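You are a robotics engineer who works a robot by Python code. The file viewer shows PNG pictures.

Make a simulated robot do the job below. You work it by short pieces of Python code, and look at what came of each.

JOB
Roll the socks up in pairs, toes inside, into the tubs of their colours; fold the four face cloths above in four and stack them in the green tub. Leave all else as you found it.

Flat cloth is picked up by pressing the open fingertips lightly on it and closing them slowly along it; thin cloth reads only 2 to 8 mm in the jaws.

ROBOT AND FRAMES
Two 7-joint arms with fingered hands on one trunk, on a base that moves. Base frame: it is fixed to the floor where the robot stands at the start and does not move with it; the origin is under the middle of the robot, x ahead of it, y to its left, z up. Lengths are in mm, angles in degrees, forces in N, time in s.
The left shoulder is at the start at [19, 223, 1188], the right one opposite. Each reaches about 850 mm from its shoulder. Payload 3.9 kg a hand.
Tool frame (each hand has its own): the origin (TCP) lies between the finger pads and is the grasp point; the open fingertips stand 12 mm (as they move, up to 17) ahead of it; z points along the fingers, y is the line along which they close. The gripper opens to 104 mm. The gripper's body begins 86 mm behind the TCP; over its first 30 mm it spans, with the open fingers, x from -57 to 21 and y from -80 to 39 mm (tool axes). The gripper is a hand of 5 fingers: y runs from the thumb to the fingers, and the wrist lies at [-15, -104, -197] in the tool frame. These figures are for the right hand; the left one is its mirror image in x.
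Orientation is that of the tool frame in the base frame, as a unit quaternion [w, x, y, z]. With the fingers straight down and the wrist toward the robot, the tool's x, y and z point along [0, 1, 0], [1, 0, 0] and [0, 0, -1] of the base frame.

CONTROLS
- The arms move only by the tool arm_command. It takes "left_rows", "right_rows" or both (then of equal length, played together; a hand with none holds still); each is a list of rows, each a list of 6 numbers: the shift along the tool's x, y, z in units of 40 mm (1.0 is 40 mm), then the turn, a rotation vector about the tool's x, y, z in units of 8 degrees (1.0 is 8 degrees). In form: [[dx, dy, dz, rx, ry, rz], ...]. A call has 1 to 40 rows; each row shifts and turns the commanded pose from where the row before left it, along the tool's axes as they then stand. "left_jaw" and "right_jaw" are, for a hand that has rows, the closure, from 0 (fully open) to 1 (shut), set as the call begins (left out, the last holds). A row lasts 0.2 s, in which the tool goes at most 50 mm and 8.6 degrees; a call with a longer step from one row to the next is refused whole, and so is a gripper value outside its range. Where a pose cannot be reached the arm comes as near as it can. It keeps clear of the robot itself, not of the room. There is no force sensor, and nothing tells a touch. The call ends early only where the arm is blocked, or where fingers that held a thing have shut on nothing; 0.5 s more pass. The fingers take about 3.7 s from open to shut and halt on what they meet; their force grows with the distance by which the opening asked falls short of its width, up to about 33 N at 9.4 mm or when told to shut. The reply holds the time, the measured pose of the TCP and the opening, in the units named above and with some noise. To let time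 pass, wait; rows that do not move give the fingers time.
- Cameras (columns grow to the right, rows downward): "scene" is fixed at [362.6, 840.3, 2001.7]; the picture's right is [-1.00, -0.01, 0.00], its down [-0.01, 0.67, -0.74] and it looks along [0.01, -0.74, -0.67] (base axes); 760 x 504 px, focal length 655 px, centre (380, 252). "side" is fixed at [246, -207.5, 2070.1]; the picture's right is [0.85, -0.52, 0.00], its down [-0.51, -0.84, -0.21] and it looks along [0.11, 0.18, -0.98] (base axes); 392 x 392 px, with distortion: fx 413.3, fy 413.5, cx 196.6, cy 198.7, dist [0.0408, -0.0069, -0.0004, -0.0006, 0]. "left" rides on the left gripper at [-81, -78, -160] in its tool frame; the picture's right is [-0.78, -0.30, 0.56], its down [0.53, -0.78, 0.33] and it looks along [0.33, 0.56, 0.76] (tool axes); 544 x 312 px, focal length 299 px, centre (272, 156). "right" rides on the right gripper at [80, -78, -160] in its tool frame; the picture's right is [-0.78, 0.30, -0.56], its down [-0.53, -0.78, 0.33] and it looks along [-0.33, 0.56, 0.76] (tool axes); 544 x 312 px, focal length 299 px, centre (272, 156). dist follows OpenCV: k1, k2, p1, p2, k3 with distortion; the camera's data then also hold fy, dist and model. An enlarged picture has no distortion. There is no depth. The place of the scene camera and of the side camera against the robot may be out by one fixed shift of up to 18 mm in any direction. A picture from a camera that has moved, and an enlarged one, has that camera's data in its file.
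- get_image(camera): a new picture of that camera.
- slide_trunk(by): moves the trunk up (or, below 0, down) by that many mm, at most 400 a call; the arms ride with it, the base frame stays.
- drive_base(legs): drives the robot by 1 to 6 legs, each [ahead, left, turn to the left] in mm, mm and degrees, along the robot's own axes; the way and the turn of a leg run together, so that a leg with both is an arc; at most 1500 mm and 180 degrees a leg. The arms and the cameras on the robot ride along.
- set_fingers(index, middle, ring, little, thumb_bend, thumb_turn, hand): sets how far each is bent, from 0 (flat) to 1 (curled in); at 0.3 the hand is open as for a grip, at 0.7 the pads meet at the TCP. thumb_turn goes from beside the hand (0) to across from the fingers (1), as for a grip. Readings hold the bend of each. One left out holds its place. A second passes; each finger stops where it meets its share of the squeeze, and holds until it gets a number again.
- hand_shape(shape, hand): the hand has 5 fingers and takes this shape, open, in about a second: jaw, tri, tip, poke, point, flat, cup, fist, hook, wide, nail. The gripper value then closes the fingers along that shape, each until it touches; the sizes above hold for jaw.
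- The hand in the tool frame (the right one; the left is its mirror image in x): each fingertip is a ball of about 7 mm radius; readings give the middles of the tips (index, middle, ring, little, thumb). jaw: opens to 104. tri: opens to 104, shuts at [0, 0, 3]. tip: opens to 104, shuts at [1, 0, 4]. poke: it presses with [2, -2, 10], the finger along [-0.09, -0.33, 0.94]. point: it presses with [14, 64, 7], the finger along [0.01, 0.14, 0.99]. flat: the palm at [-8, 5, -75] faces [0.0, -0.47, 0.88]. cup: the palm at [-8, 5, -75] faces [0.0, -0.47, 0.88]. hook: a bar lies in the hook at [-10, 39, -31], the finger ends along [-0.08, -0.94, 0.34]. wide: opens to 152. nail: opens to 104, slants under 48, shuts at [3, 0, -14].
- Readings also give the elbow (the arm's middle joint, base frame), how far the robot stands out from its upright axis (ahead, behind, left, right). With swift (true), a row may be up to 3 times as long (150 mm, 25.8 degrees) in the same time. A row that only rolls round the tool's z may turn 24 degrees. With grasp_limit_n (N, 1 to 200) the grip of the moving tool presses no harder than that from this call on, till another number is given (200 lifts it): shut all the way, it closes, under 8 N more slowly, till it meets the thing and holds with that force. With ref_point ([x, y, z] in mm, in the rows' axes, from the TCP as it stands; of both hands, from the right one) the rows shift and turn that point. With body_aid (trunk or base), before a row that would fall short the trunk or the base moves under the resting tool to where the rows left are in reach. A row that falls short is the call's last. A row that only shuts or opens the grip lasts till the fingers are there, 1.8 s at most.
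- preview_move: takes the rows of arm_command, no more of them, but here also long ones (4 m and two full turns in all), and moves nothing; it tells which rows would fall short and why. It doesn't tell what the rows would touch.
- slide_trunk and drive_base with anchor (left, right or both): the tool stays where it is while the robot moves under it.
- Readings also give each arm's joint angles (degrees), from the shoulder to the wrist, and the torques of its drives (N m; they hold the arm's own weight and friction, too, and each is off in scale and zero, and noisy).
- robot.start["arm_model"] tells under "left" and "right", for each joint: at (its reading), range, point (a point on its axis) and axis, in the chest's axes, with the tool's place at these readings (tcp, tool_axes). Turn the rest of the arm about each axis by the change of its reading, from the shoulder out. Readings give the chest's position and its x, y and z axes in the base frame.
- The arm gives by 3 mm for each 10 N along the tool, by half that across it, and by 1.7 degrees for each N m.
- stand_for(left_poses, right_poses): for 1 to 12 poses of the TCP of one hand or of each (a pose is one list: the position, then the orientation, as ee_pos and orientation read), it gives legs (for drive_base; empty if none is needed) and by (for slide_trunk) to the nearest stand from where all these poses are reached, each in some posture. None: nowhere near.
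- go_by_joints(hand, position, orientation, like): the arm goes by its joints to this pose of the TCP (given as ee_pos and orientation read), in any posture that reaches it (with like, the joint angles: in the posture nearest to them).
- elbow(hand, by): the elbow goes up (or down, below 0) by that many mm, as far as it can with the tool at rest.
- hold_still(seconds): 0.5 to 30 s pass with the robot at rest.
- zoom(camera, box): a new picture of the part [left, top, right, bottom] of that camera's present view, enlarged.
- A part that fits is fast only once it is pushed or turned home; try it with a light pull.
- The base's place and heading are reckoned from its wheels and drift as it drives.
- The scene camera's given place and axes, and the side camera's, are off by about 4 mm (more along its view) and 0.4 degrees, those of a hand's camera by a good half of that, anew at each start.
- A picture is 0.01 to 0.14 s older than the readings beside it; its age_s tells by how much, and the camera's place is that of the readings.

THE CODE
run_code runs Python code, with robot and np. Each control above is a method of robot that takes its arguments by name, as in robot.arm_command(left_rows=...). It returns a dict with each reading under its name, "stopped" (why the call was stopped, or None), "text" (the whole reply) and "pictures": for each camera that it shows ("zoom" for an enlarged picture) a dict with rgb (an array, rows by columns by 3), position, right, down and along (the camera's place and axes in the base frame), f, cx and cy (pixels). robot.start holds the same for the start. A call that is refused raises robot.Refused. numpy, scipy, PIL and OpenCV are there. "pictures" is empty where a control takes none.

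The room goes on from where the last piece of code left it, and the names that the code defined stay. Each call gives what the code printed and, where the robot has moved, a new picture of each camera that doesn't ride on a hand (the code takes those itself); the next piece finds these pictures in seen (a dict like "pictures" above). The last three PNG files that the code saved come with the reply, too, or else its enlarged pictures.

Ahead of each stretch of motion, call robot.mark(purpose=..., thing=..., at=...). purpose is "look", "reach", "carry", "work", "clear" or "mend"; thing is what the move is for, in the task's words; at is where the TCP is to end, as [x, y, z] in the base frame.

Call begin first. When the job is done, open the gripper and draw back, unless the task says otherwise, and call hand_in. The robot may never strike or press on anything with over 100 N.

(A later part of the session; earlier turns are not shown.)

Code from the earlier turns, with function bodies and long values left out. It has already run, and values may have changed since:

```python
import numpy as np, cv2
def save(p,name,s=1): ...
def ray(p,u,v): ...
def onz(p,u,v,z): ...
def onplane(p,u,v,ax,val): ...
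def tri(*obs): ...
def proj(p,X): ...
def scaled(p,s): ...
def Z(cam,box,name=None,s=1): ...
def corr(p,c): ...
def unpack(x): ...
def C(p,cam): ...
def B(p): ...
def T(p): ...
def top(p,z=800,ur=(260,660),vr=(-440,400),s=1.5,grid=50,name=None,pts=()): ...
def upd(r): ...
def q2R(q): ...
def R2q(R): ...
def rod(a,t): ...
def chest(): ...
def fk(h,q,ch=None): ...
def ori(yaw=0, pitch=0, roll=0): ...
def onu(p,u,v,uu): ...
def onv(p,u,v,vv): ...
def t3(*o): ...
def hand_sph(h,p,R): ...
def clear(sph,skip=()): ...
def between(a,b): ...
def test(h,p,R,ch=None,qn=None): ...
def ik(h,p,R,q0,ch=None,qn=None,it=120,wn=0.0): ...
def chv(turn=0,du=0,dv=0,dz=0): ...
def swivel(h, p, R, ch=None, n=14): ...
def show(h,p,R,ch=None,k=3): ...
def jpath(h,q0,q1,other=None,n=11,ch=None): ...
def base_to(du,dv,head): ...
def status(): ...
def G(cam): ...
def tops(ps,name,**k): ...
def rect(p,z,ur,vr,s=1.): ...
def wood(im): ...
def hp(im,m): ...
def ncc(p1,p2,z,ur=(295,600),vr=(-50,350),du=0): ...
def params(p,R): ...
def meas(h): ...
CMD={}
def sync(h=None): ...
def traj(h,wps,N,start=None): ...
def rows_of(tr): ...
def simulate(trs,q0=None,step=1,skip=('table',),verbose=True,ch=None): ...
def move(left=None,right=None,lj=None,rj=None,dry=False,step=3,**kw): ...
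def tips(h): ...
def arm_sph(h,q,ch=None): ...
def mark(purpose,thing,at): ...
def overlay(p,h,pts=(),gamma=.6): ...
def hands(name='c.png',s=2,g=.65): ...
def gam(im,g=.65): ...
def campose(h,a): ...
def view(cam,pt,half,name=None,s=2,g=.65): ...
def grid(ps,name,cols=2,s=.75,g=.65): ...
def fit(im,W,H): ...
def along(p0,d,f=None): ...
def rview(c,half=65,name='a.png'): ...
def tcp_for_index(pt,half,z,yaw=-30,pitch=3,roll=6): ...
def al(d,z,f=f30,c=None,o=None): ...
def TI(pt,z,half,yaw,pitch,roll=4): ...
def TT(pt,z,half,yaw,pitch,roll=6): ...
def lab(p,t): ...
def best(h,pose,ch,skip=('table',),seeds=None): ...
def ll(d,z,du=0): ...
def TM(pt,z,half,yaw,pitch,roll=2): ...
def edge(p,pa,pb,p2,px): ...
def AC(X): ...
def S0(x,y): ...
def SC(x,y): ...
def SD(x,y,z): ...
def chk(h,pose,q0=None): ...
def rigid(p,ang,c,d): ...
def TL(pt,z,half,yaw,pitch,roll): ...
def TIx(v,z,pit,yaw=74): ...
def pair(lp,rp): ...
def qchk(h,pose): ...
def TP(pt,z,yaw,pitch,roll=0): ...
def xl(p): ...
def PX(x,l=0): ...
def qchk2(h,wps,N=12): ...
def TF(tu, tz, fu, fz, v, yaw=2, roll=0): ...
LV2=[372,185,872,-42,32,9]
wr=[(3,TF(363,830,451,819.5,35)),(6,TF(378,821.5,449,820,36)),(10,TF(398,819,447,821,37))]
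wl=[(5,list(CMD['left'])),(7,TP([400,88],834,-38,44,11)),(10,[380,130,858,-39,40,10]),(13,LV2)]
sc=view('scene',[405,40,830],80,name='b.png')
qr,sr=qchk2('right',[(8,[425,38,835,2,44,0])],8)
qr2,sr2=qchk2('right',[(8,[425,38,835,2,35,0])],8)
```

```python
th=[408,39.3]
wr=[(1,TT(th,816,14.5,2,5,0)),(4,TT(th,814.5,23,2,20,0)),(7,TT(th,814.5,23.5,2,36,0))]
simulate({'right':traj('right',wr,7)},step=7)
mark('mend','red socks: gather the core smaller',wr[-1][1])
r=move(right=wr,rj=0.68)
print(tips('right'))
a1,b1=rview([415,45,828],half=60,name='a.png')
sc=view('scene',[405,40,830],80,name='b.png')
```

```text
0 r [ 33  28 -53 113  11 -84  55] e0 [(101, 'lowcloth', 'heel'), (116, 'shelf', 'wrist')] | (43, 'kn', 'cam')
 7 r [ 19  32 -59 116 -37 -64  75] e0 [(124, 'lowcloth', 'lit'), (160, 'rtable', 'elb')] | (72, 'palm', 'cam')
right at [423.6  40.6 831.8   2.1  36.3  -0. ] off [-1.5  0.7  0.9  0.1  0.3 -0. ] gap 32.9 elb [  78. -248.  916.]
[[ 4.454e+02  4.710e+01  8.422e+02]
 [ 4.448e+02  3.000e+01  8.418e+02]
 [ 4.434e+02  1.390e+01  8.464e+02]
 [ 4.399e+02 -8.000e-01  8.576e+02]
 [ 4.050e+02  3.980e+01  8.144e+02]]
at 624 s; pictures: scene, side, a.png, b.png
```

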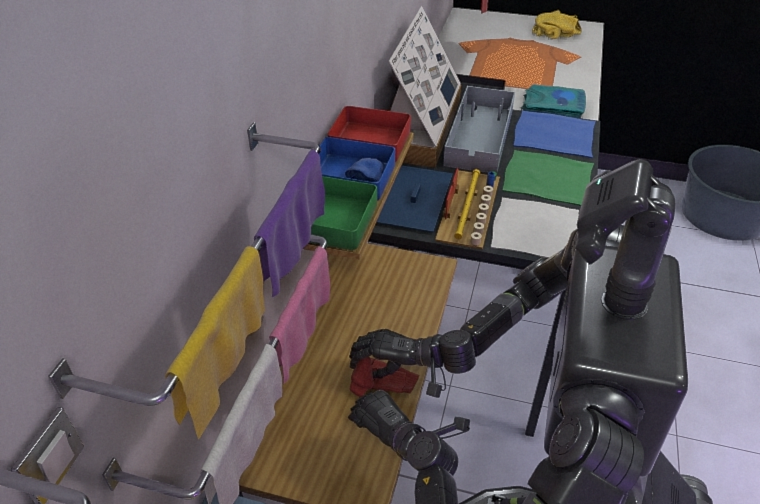

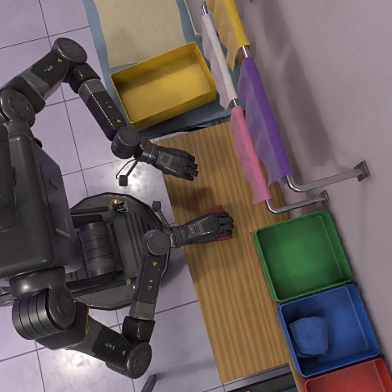

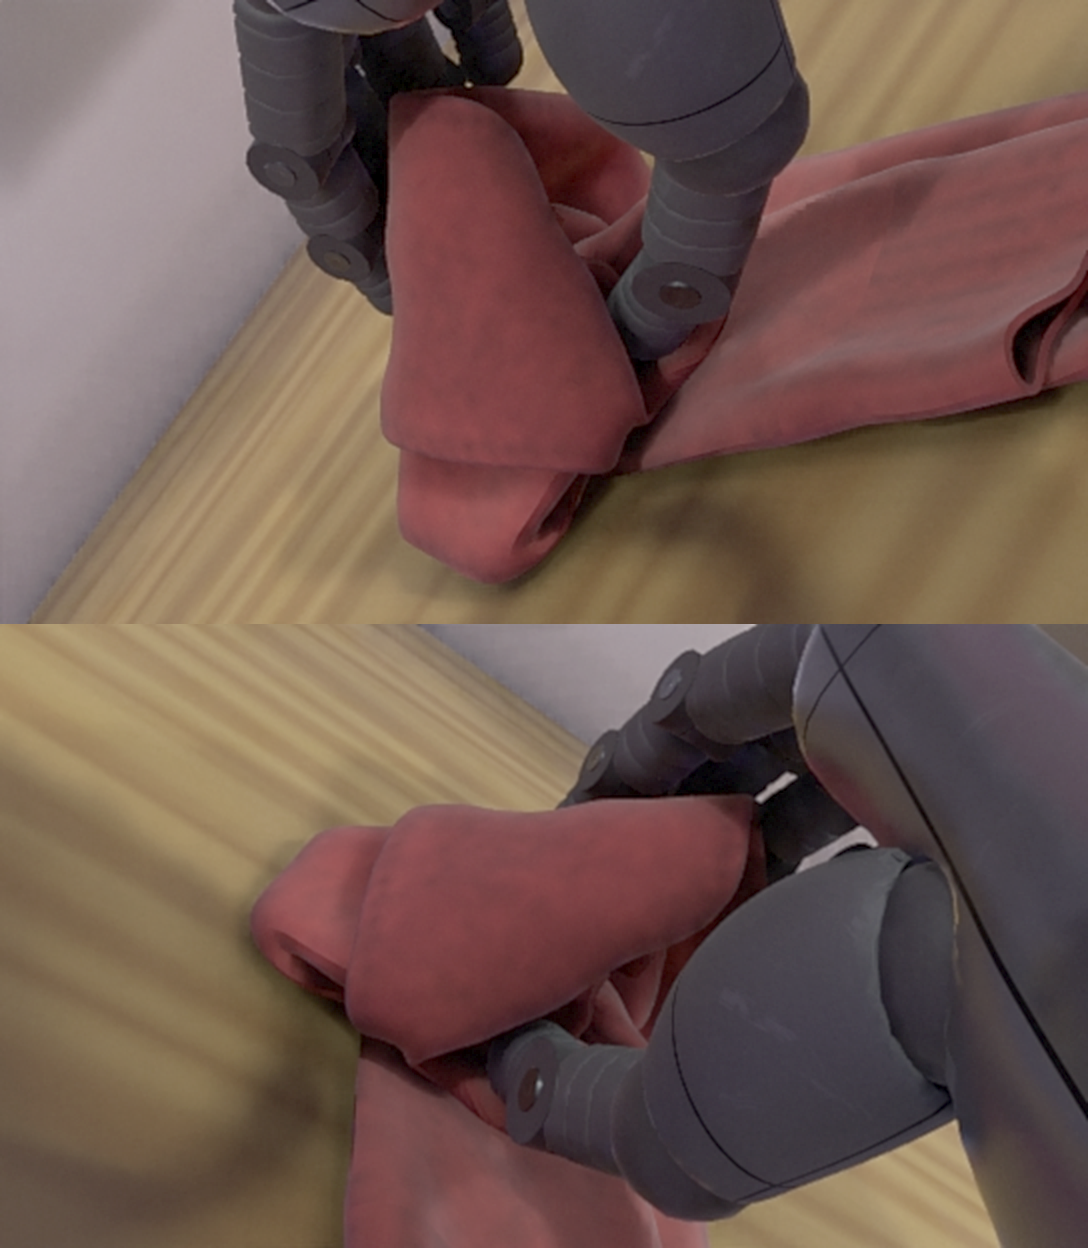

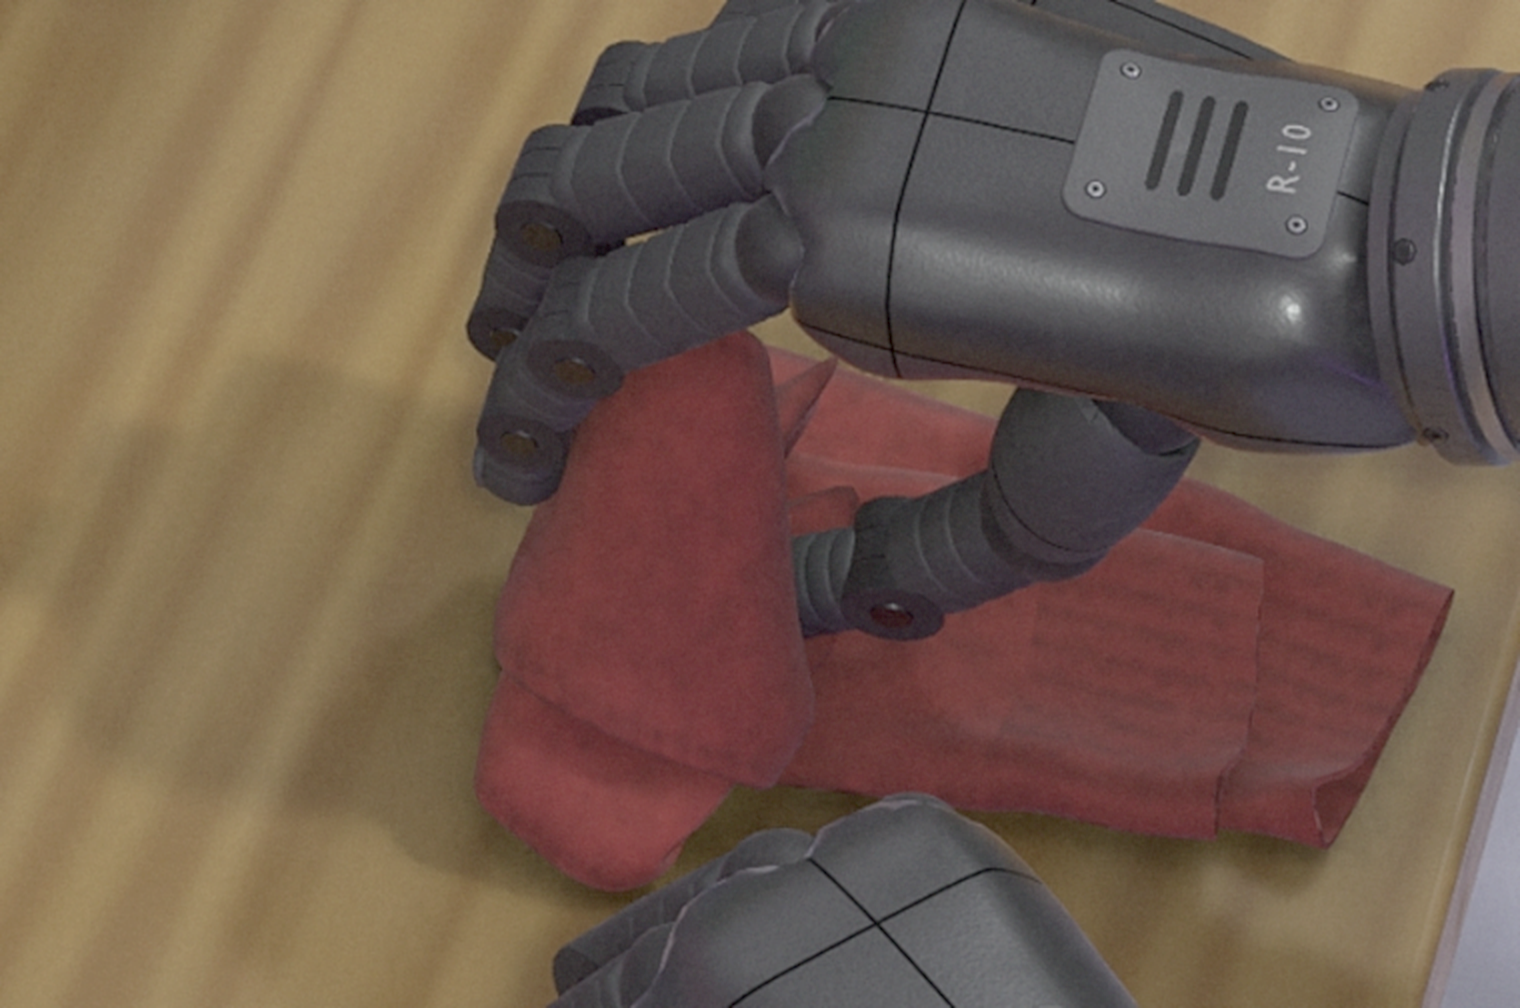

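```python
a2=view('left',[405,30,828],38,name='a.png',g=.55)
b2=view('right',[410,32,828],36,name='b.png',g=.55)
s2=view('scene',[410,35,828],50,name='c.png',g=.55)
```

```text
at 624 s; pictures: a.png, b.png, c.png
```

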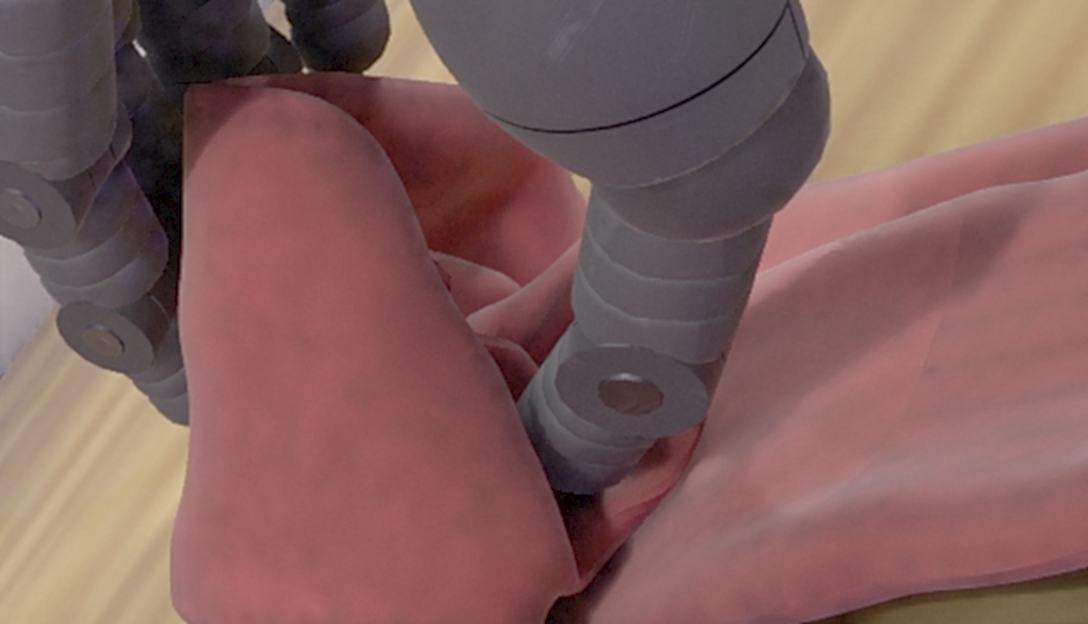

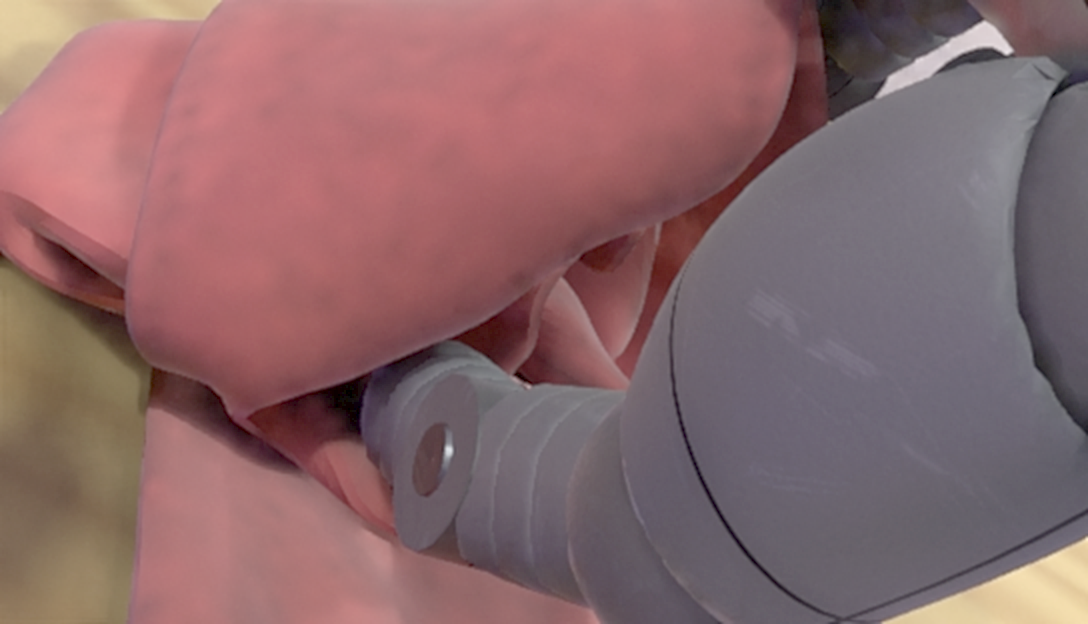

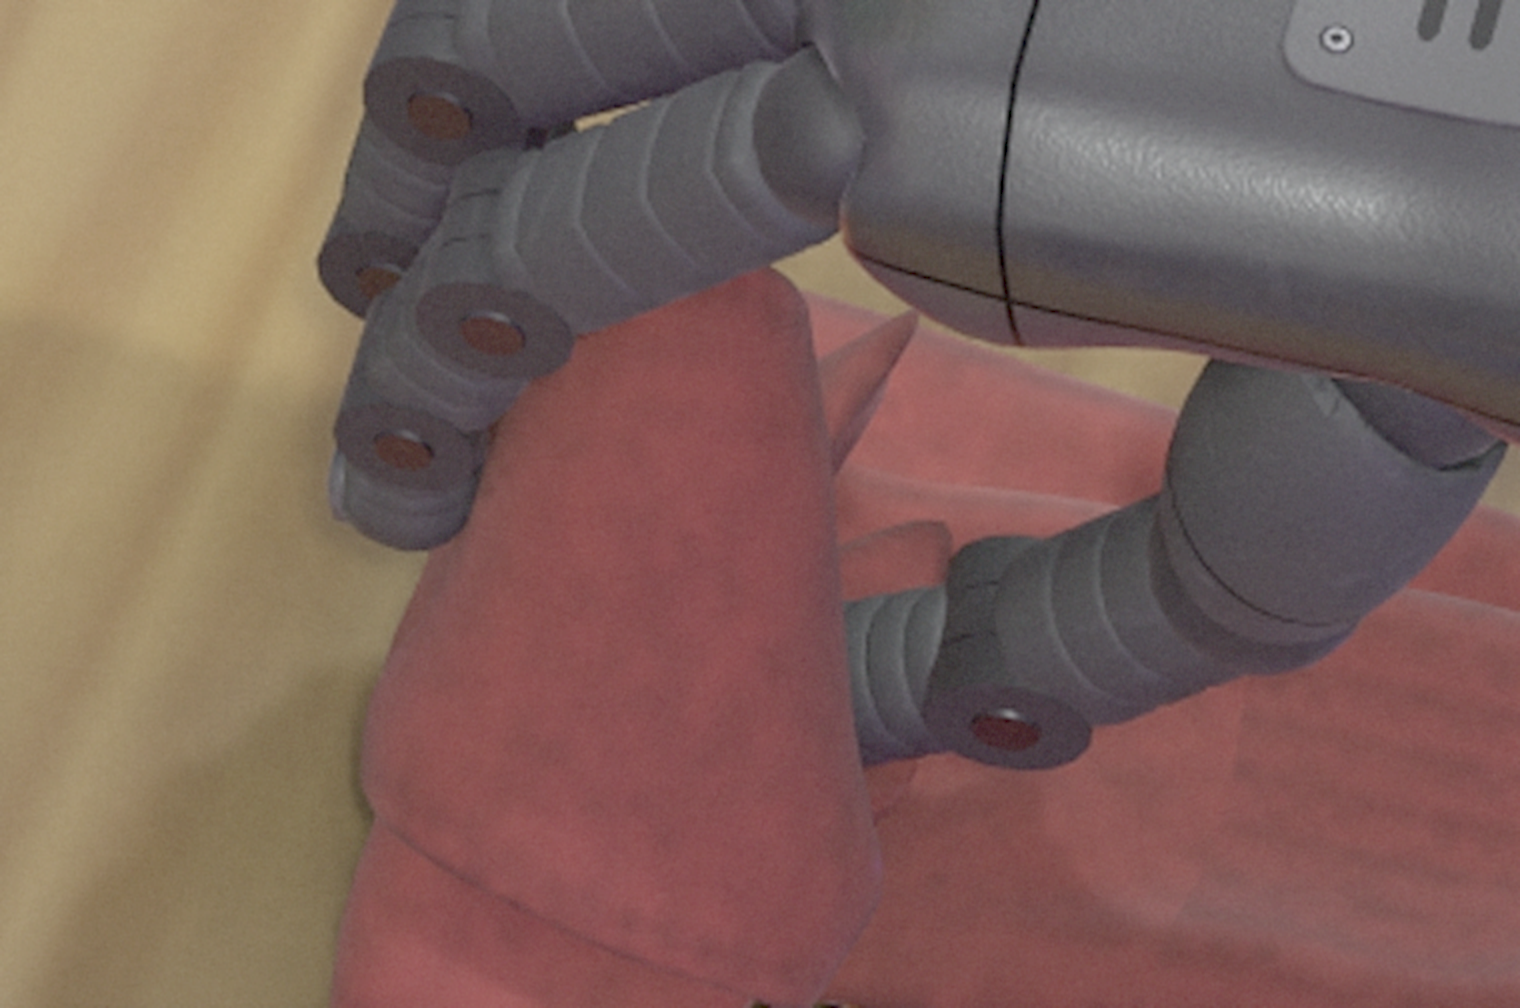

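```python
th=[407,40]
wr=[(1,TT(th,815,22.5,2,37,0)),(5,TT(th,815,15,1,40,0)),(9,TT(th,815.5,8.5,0,42,0)),(10,TT(th,816,8.2,0,42,0)),(14,TT([411,40],838,8.2,0,48,0))]
simulate({'right':traj('right',wr,14)},step=7)
mark('mend','red socks: gather the core smaller',wr[-1][1])
r=move(right=wr,rj=1.0,grasp_limit_n=5)
print(tips('right'))
a1,b1=rview([415,45,835],half=55,name='a.png')
sc=view('scene',[405,40,830],80,name='b.png')
```

```text
0 r [ 19  32 -59 116 -37 -64  75] e0 [(124, 'lowcloth', 'lit'), (159, 'rtable', 'elb')] | (72, 'palm', 'cam')
 7 r [ 15  31 -61 115 -49 -64  81] e0 [(137, 'lowcloth', 'lit'), (160, 'rtable', 'elb')] | (71, 'cam', 'cam')
14 r [ 14  31 -61 115 -58 -64  85] e0 [(122, 'lowcloth', 'fm'), (160, 'rtable', 'elb')] | (68, 'cam', 'cam')
right at [ 4.126e+02  4.070e+01  8.452e+02 -2.000e-01  4.800e+01 -1.000e-01] off [-1.5  0.7 -1.  -0.2  0.  -0.1] gap 0.0 elb [  56. -243.  907.]
[[417.8  45.9 845. ]
 [419.7  30.1 845.4]
 [412.9  13.9 844.7]
 [405.3  -2.7 854.8]
 [407.   40.1 833. ]]
at 628 s; pictures: scene, side, a.png, b.png
```

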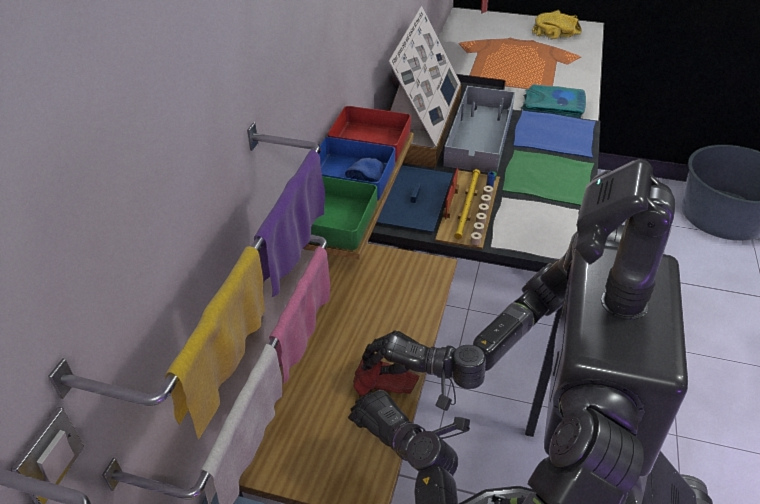

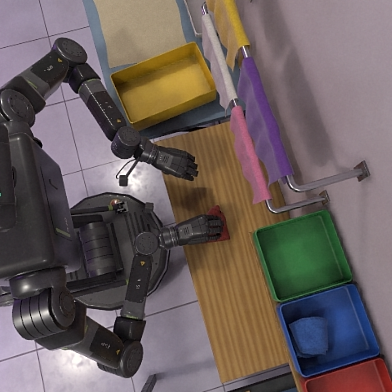

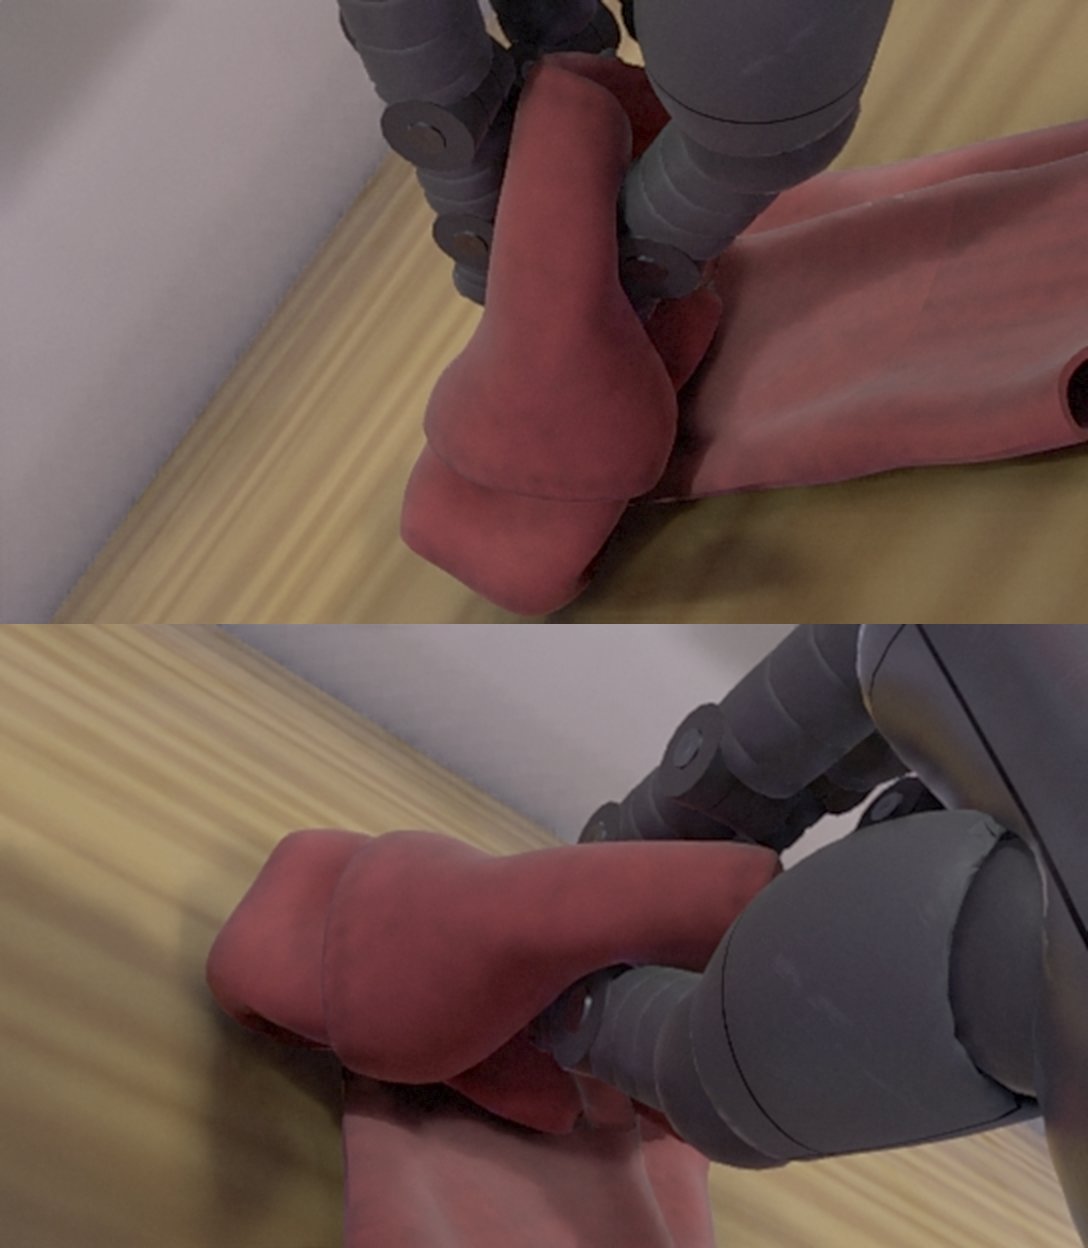

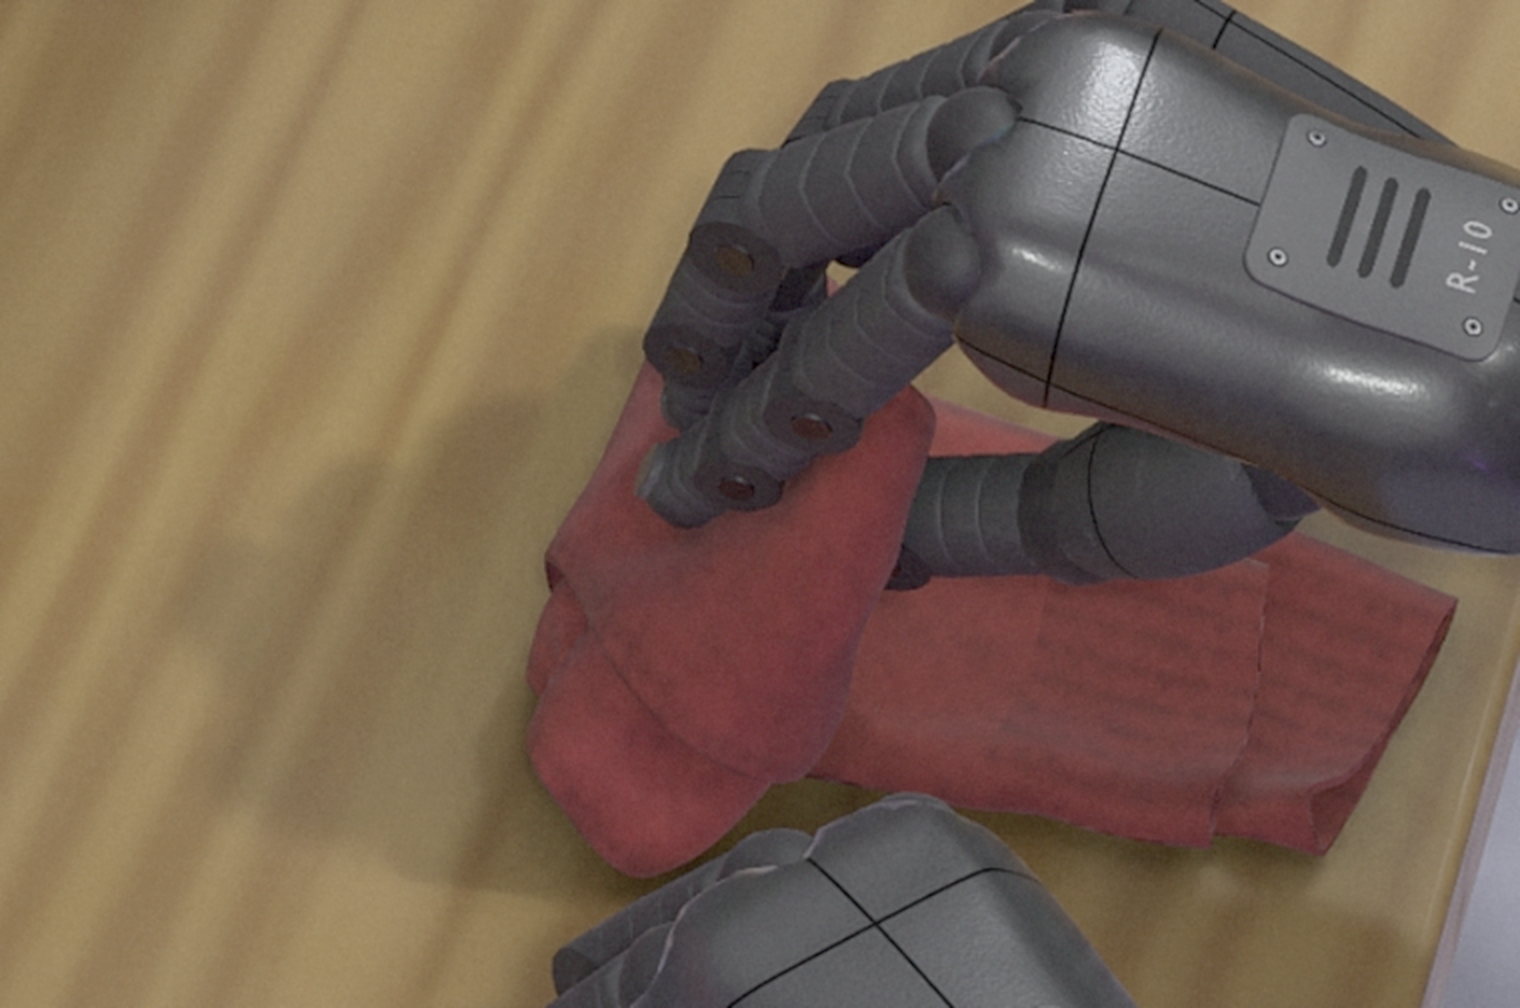

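```python
wr=[(4,[424,41,866,0,52,0])]
simulate({'right':traj('right',wr,4)},step=4)
mark('work','red socks: swing the toes under',wr[-1][1])
r=move(right=wr)
print(tips('right')[[0,4]])
a1,b1=rview([420,45,838],half=55,name='a.png')
sc=view('scene',[405,40,835],80,name='b.png')
```

```text
0 r [ 14  32 -61 115 -58 -64  85] e0 [(122, 'lowcloth', 'fm'), (160, 'rtable', 'elb')] | (68, 'cam', 'cam')
 4 r [ 15  31 -61 115 -61 -64  87] e0 [(103, 'lowcloth', 'fm'), (141, 'shelf', 'lit')] | (67, 'cam', 'cam')
right at [ 4.222e+02  4.170e+01  8.647e+02 -2.000e-01  5.200e+01  2.000e-01] off [-1.8  0.7 -1.3 -0.2 -0.   0.2] gap 0.0 elb [  61. -241.  907.]
[[426.7  48.  864.3]
 [417.4  41.1 852.2]]
at 629 s; pictures: scene, side, a.png, b.png
```

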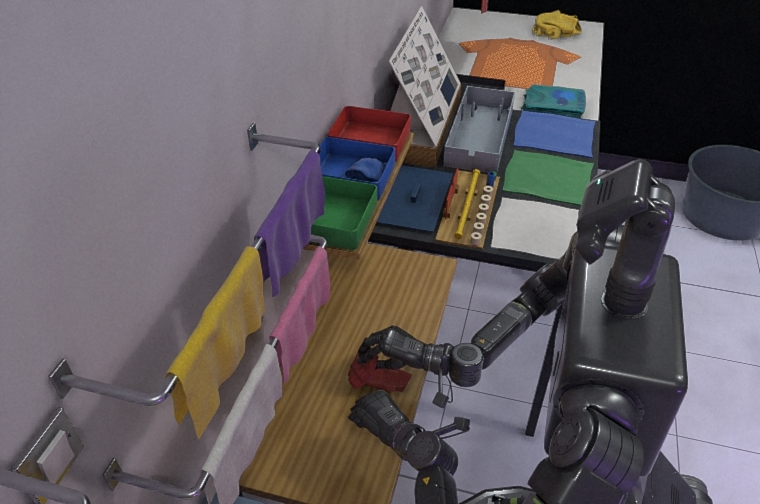

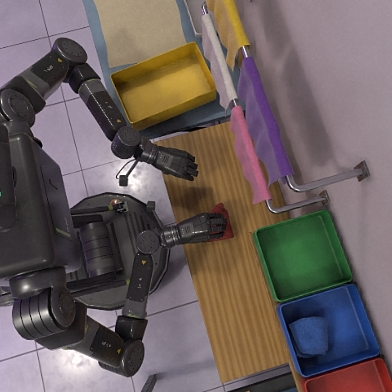

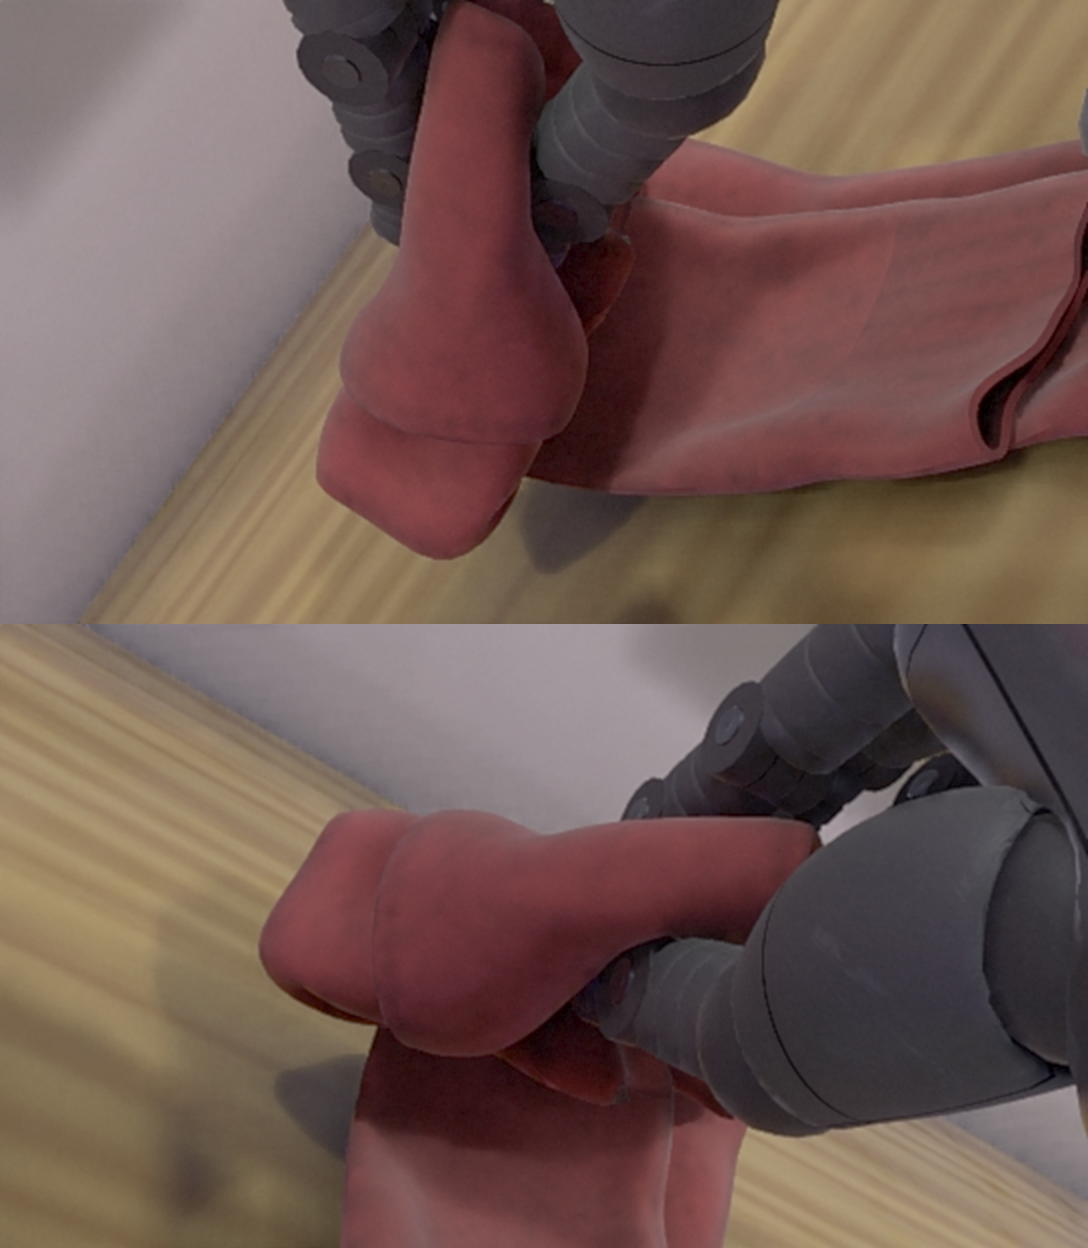

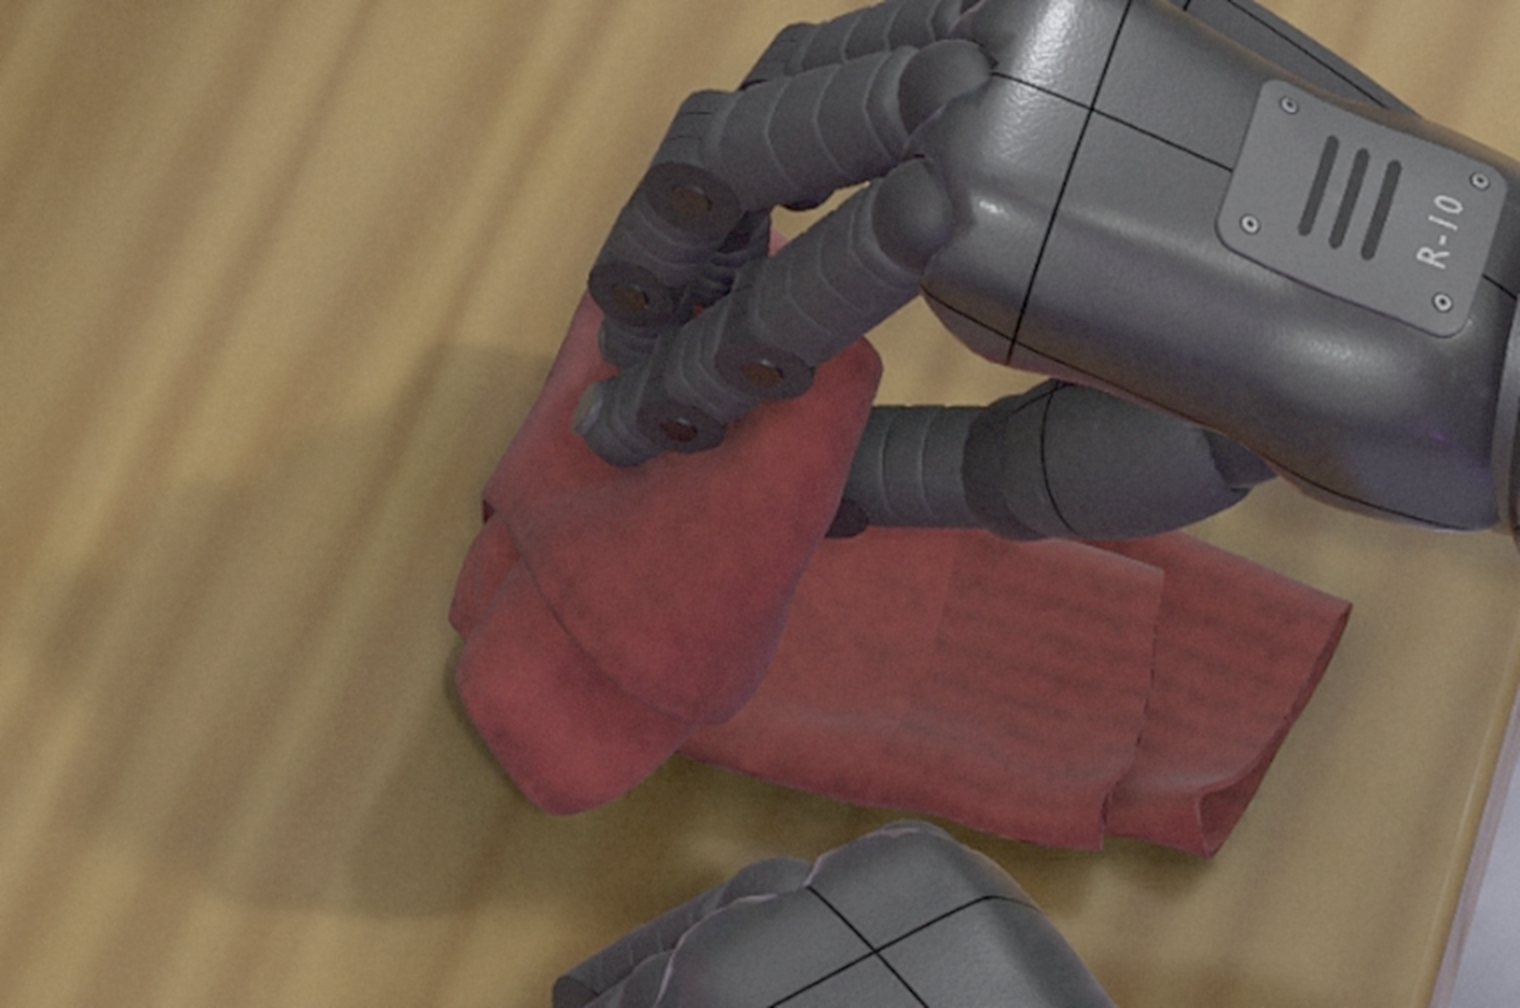

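```python
print('toe',t3((a1,630,242),(b1,617,1102-624)))
print('toe near',t3((a1,590,335),(b1,497,1056-624)))
print('B end',t3((a1,440,557),(b1,260,950-624),(sc,555,812)))
print('A near nose',t3((a1,545,440),(b1,385,1035-624),(sc,715,722)))
print('apex',t3((sc,875,345),(a1,530,60)))
a2=view('left',[410,35,835],36,name='a.png',g=.5)
b2=view('right',[410,35,835],36,name='b.png',g=.5)
sd=view('side',[420,40,835],70,name='c.png',g=.55)
```

```text
toe (array([427.,  17., 827.]), [1.8, 1.8])
toe near (array([403.,  54., 835.]), [2.3, 2.3])
B end (array([424.,  92., 824.]), [3.3, 1.5, 2.8])
A near nose (array([403.,  74., 830.]), [3.6, 2.3, 3.0])
apex (array([388.,  39., 881.]), [0.9, 0.9])
at 629 s; pictures: a.png, b.png, c.png
```

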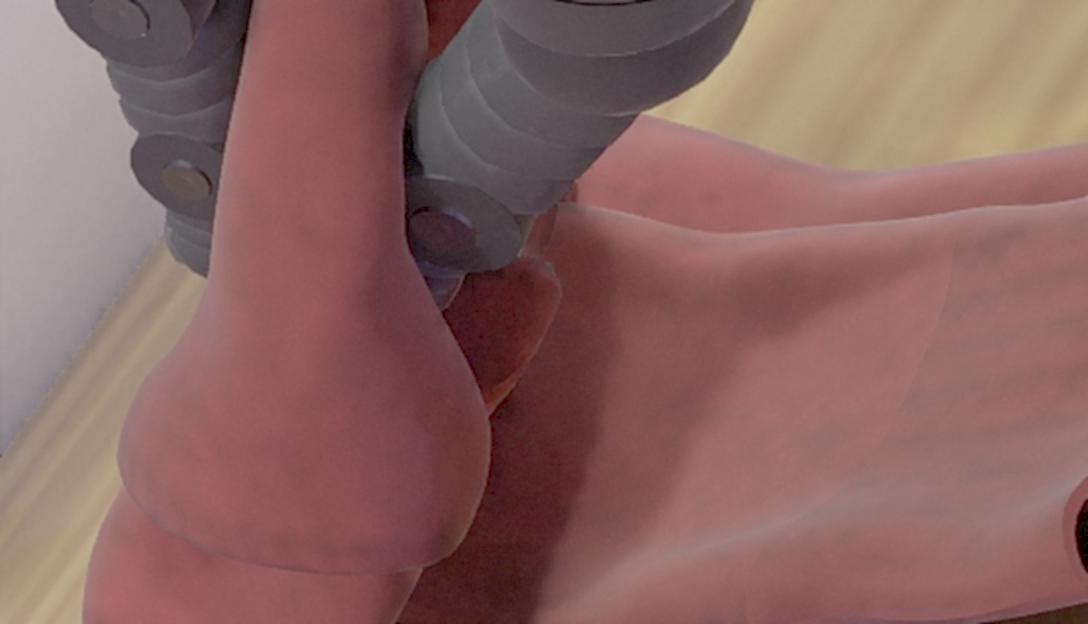

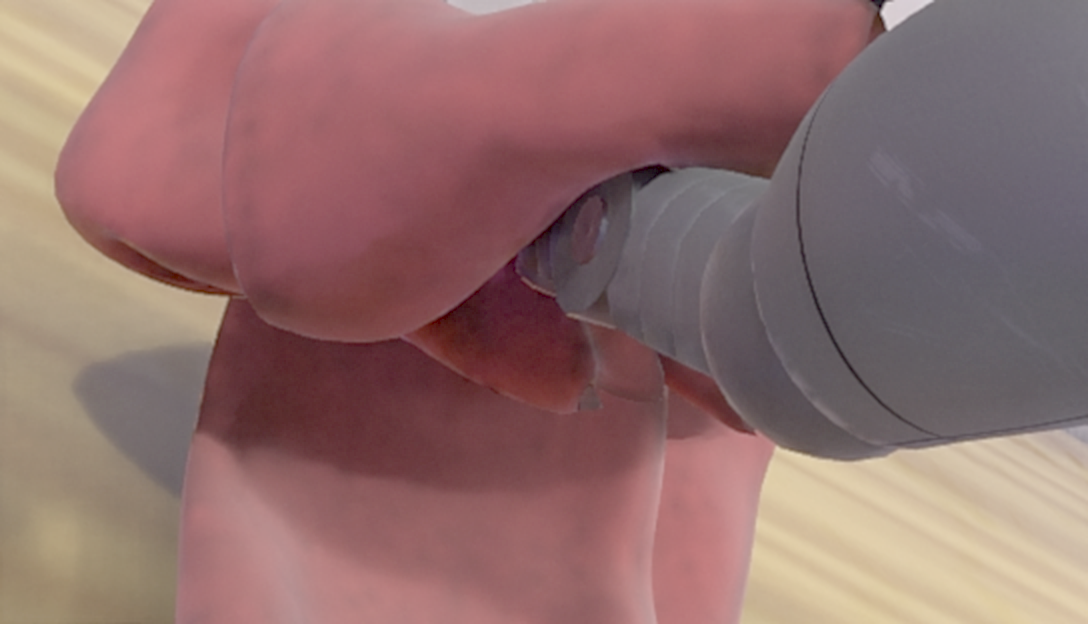

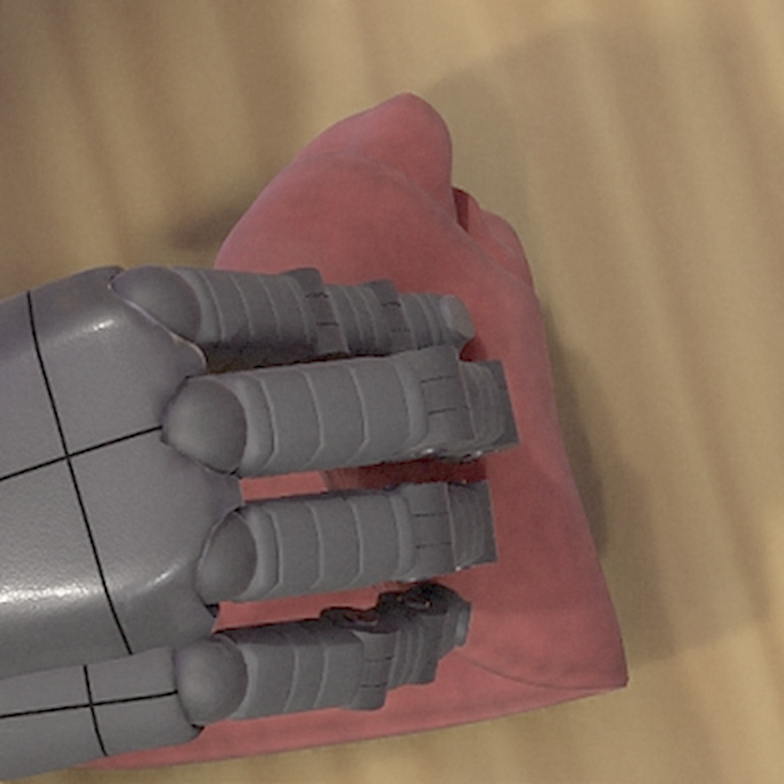

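```python
wr=[(2,[430,41,850,0,50,0]),(6,[413,41,826,0,41,0])]
simulate({'right':traj('right',wr,6)},step=3,skip=())
mark('work','red socks: roll second turn',wr[-1][1])
r=move(right=wr)
print(tips('right')[[0,1,2,4]])
a1,b1=rview([410,45,825],half=55,name='a.png')
sc=view('scene',[395,40,825],80,name='b.png')
sd=view('side',[410,40,825],75,name='c.png',g=.55)
```

```text
0 r [ 15  31 -61 115 -61 -64  86] e0 [(34, 'table', 'thm'), (103, 'lowcloth', 'fm')] | (66, 'cam', 'cam')
 3 r [ 15  31 -61 112 -57 -63  86] e0 [(15, 'table', 'thm'), (119, 'lowcloth', 'fm')] | (75, 'cam', 'cam')
 6 r [ 15  31 -60 115 -49 -65  81] e0 [(6, 'table', 'thm'), (136, 'lowcloth', 'lit')] | (68, 'cam', 'cam')
right at [ 4.118e+02  4.140e+01  8.258e+02 -1.000e-01  4.110e+01  2.000e-01] off [-1.2  0.4 -0.2 -0.1  0.1  0.2] gap 0.0 elb [  61. -241.  908.]
[[416.1  47.7 824.5]
 [418.2  29.7 824.7]
 [412.1  14.6 825.2]
 [403.9  41.8 813. ]]
at 631 s; pictures: scene, side, a.png, b.png, c.png
```

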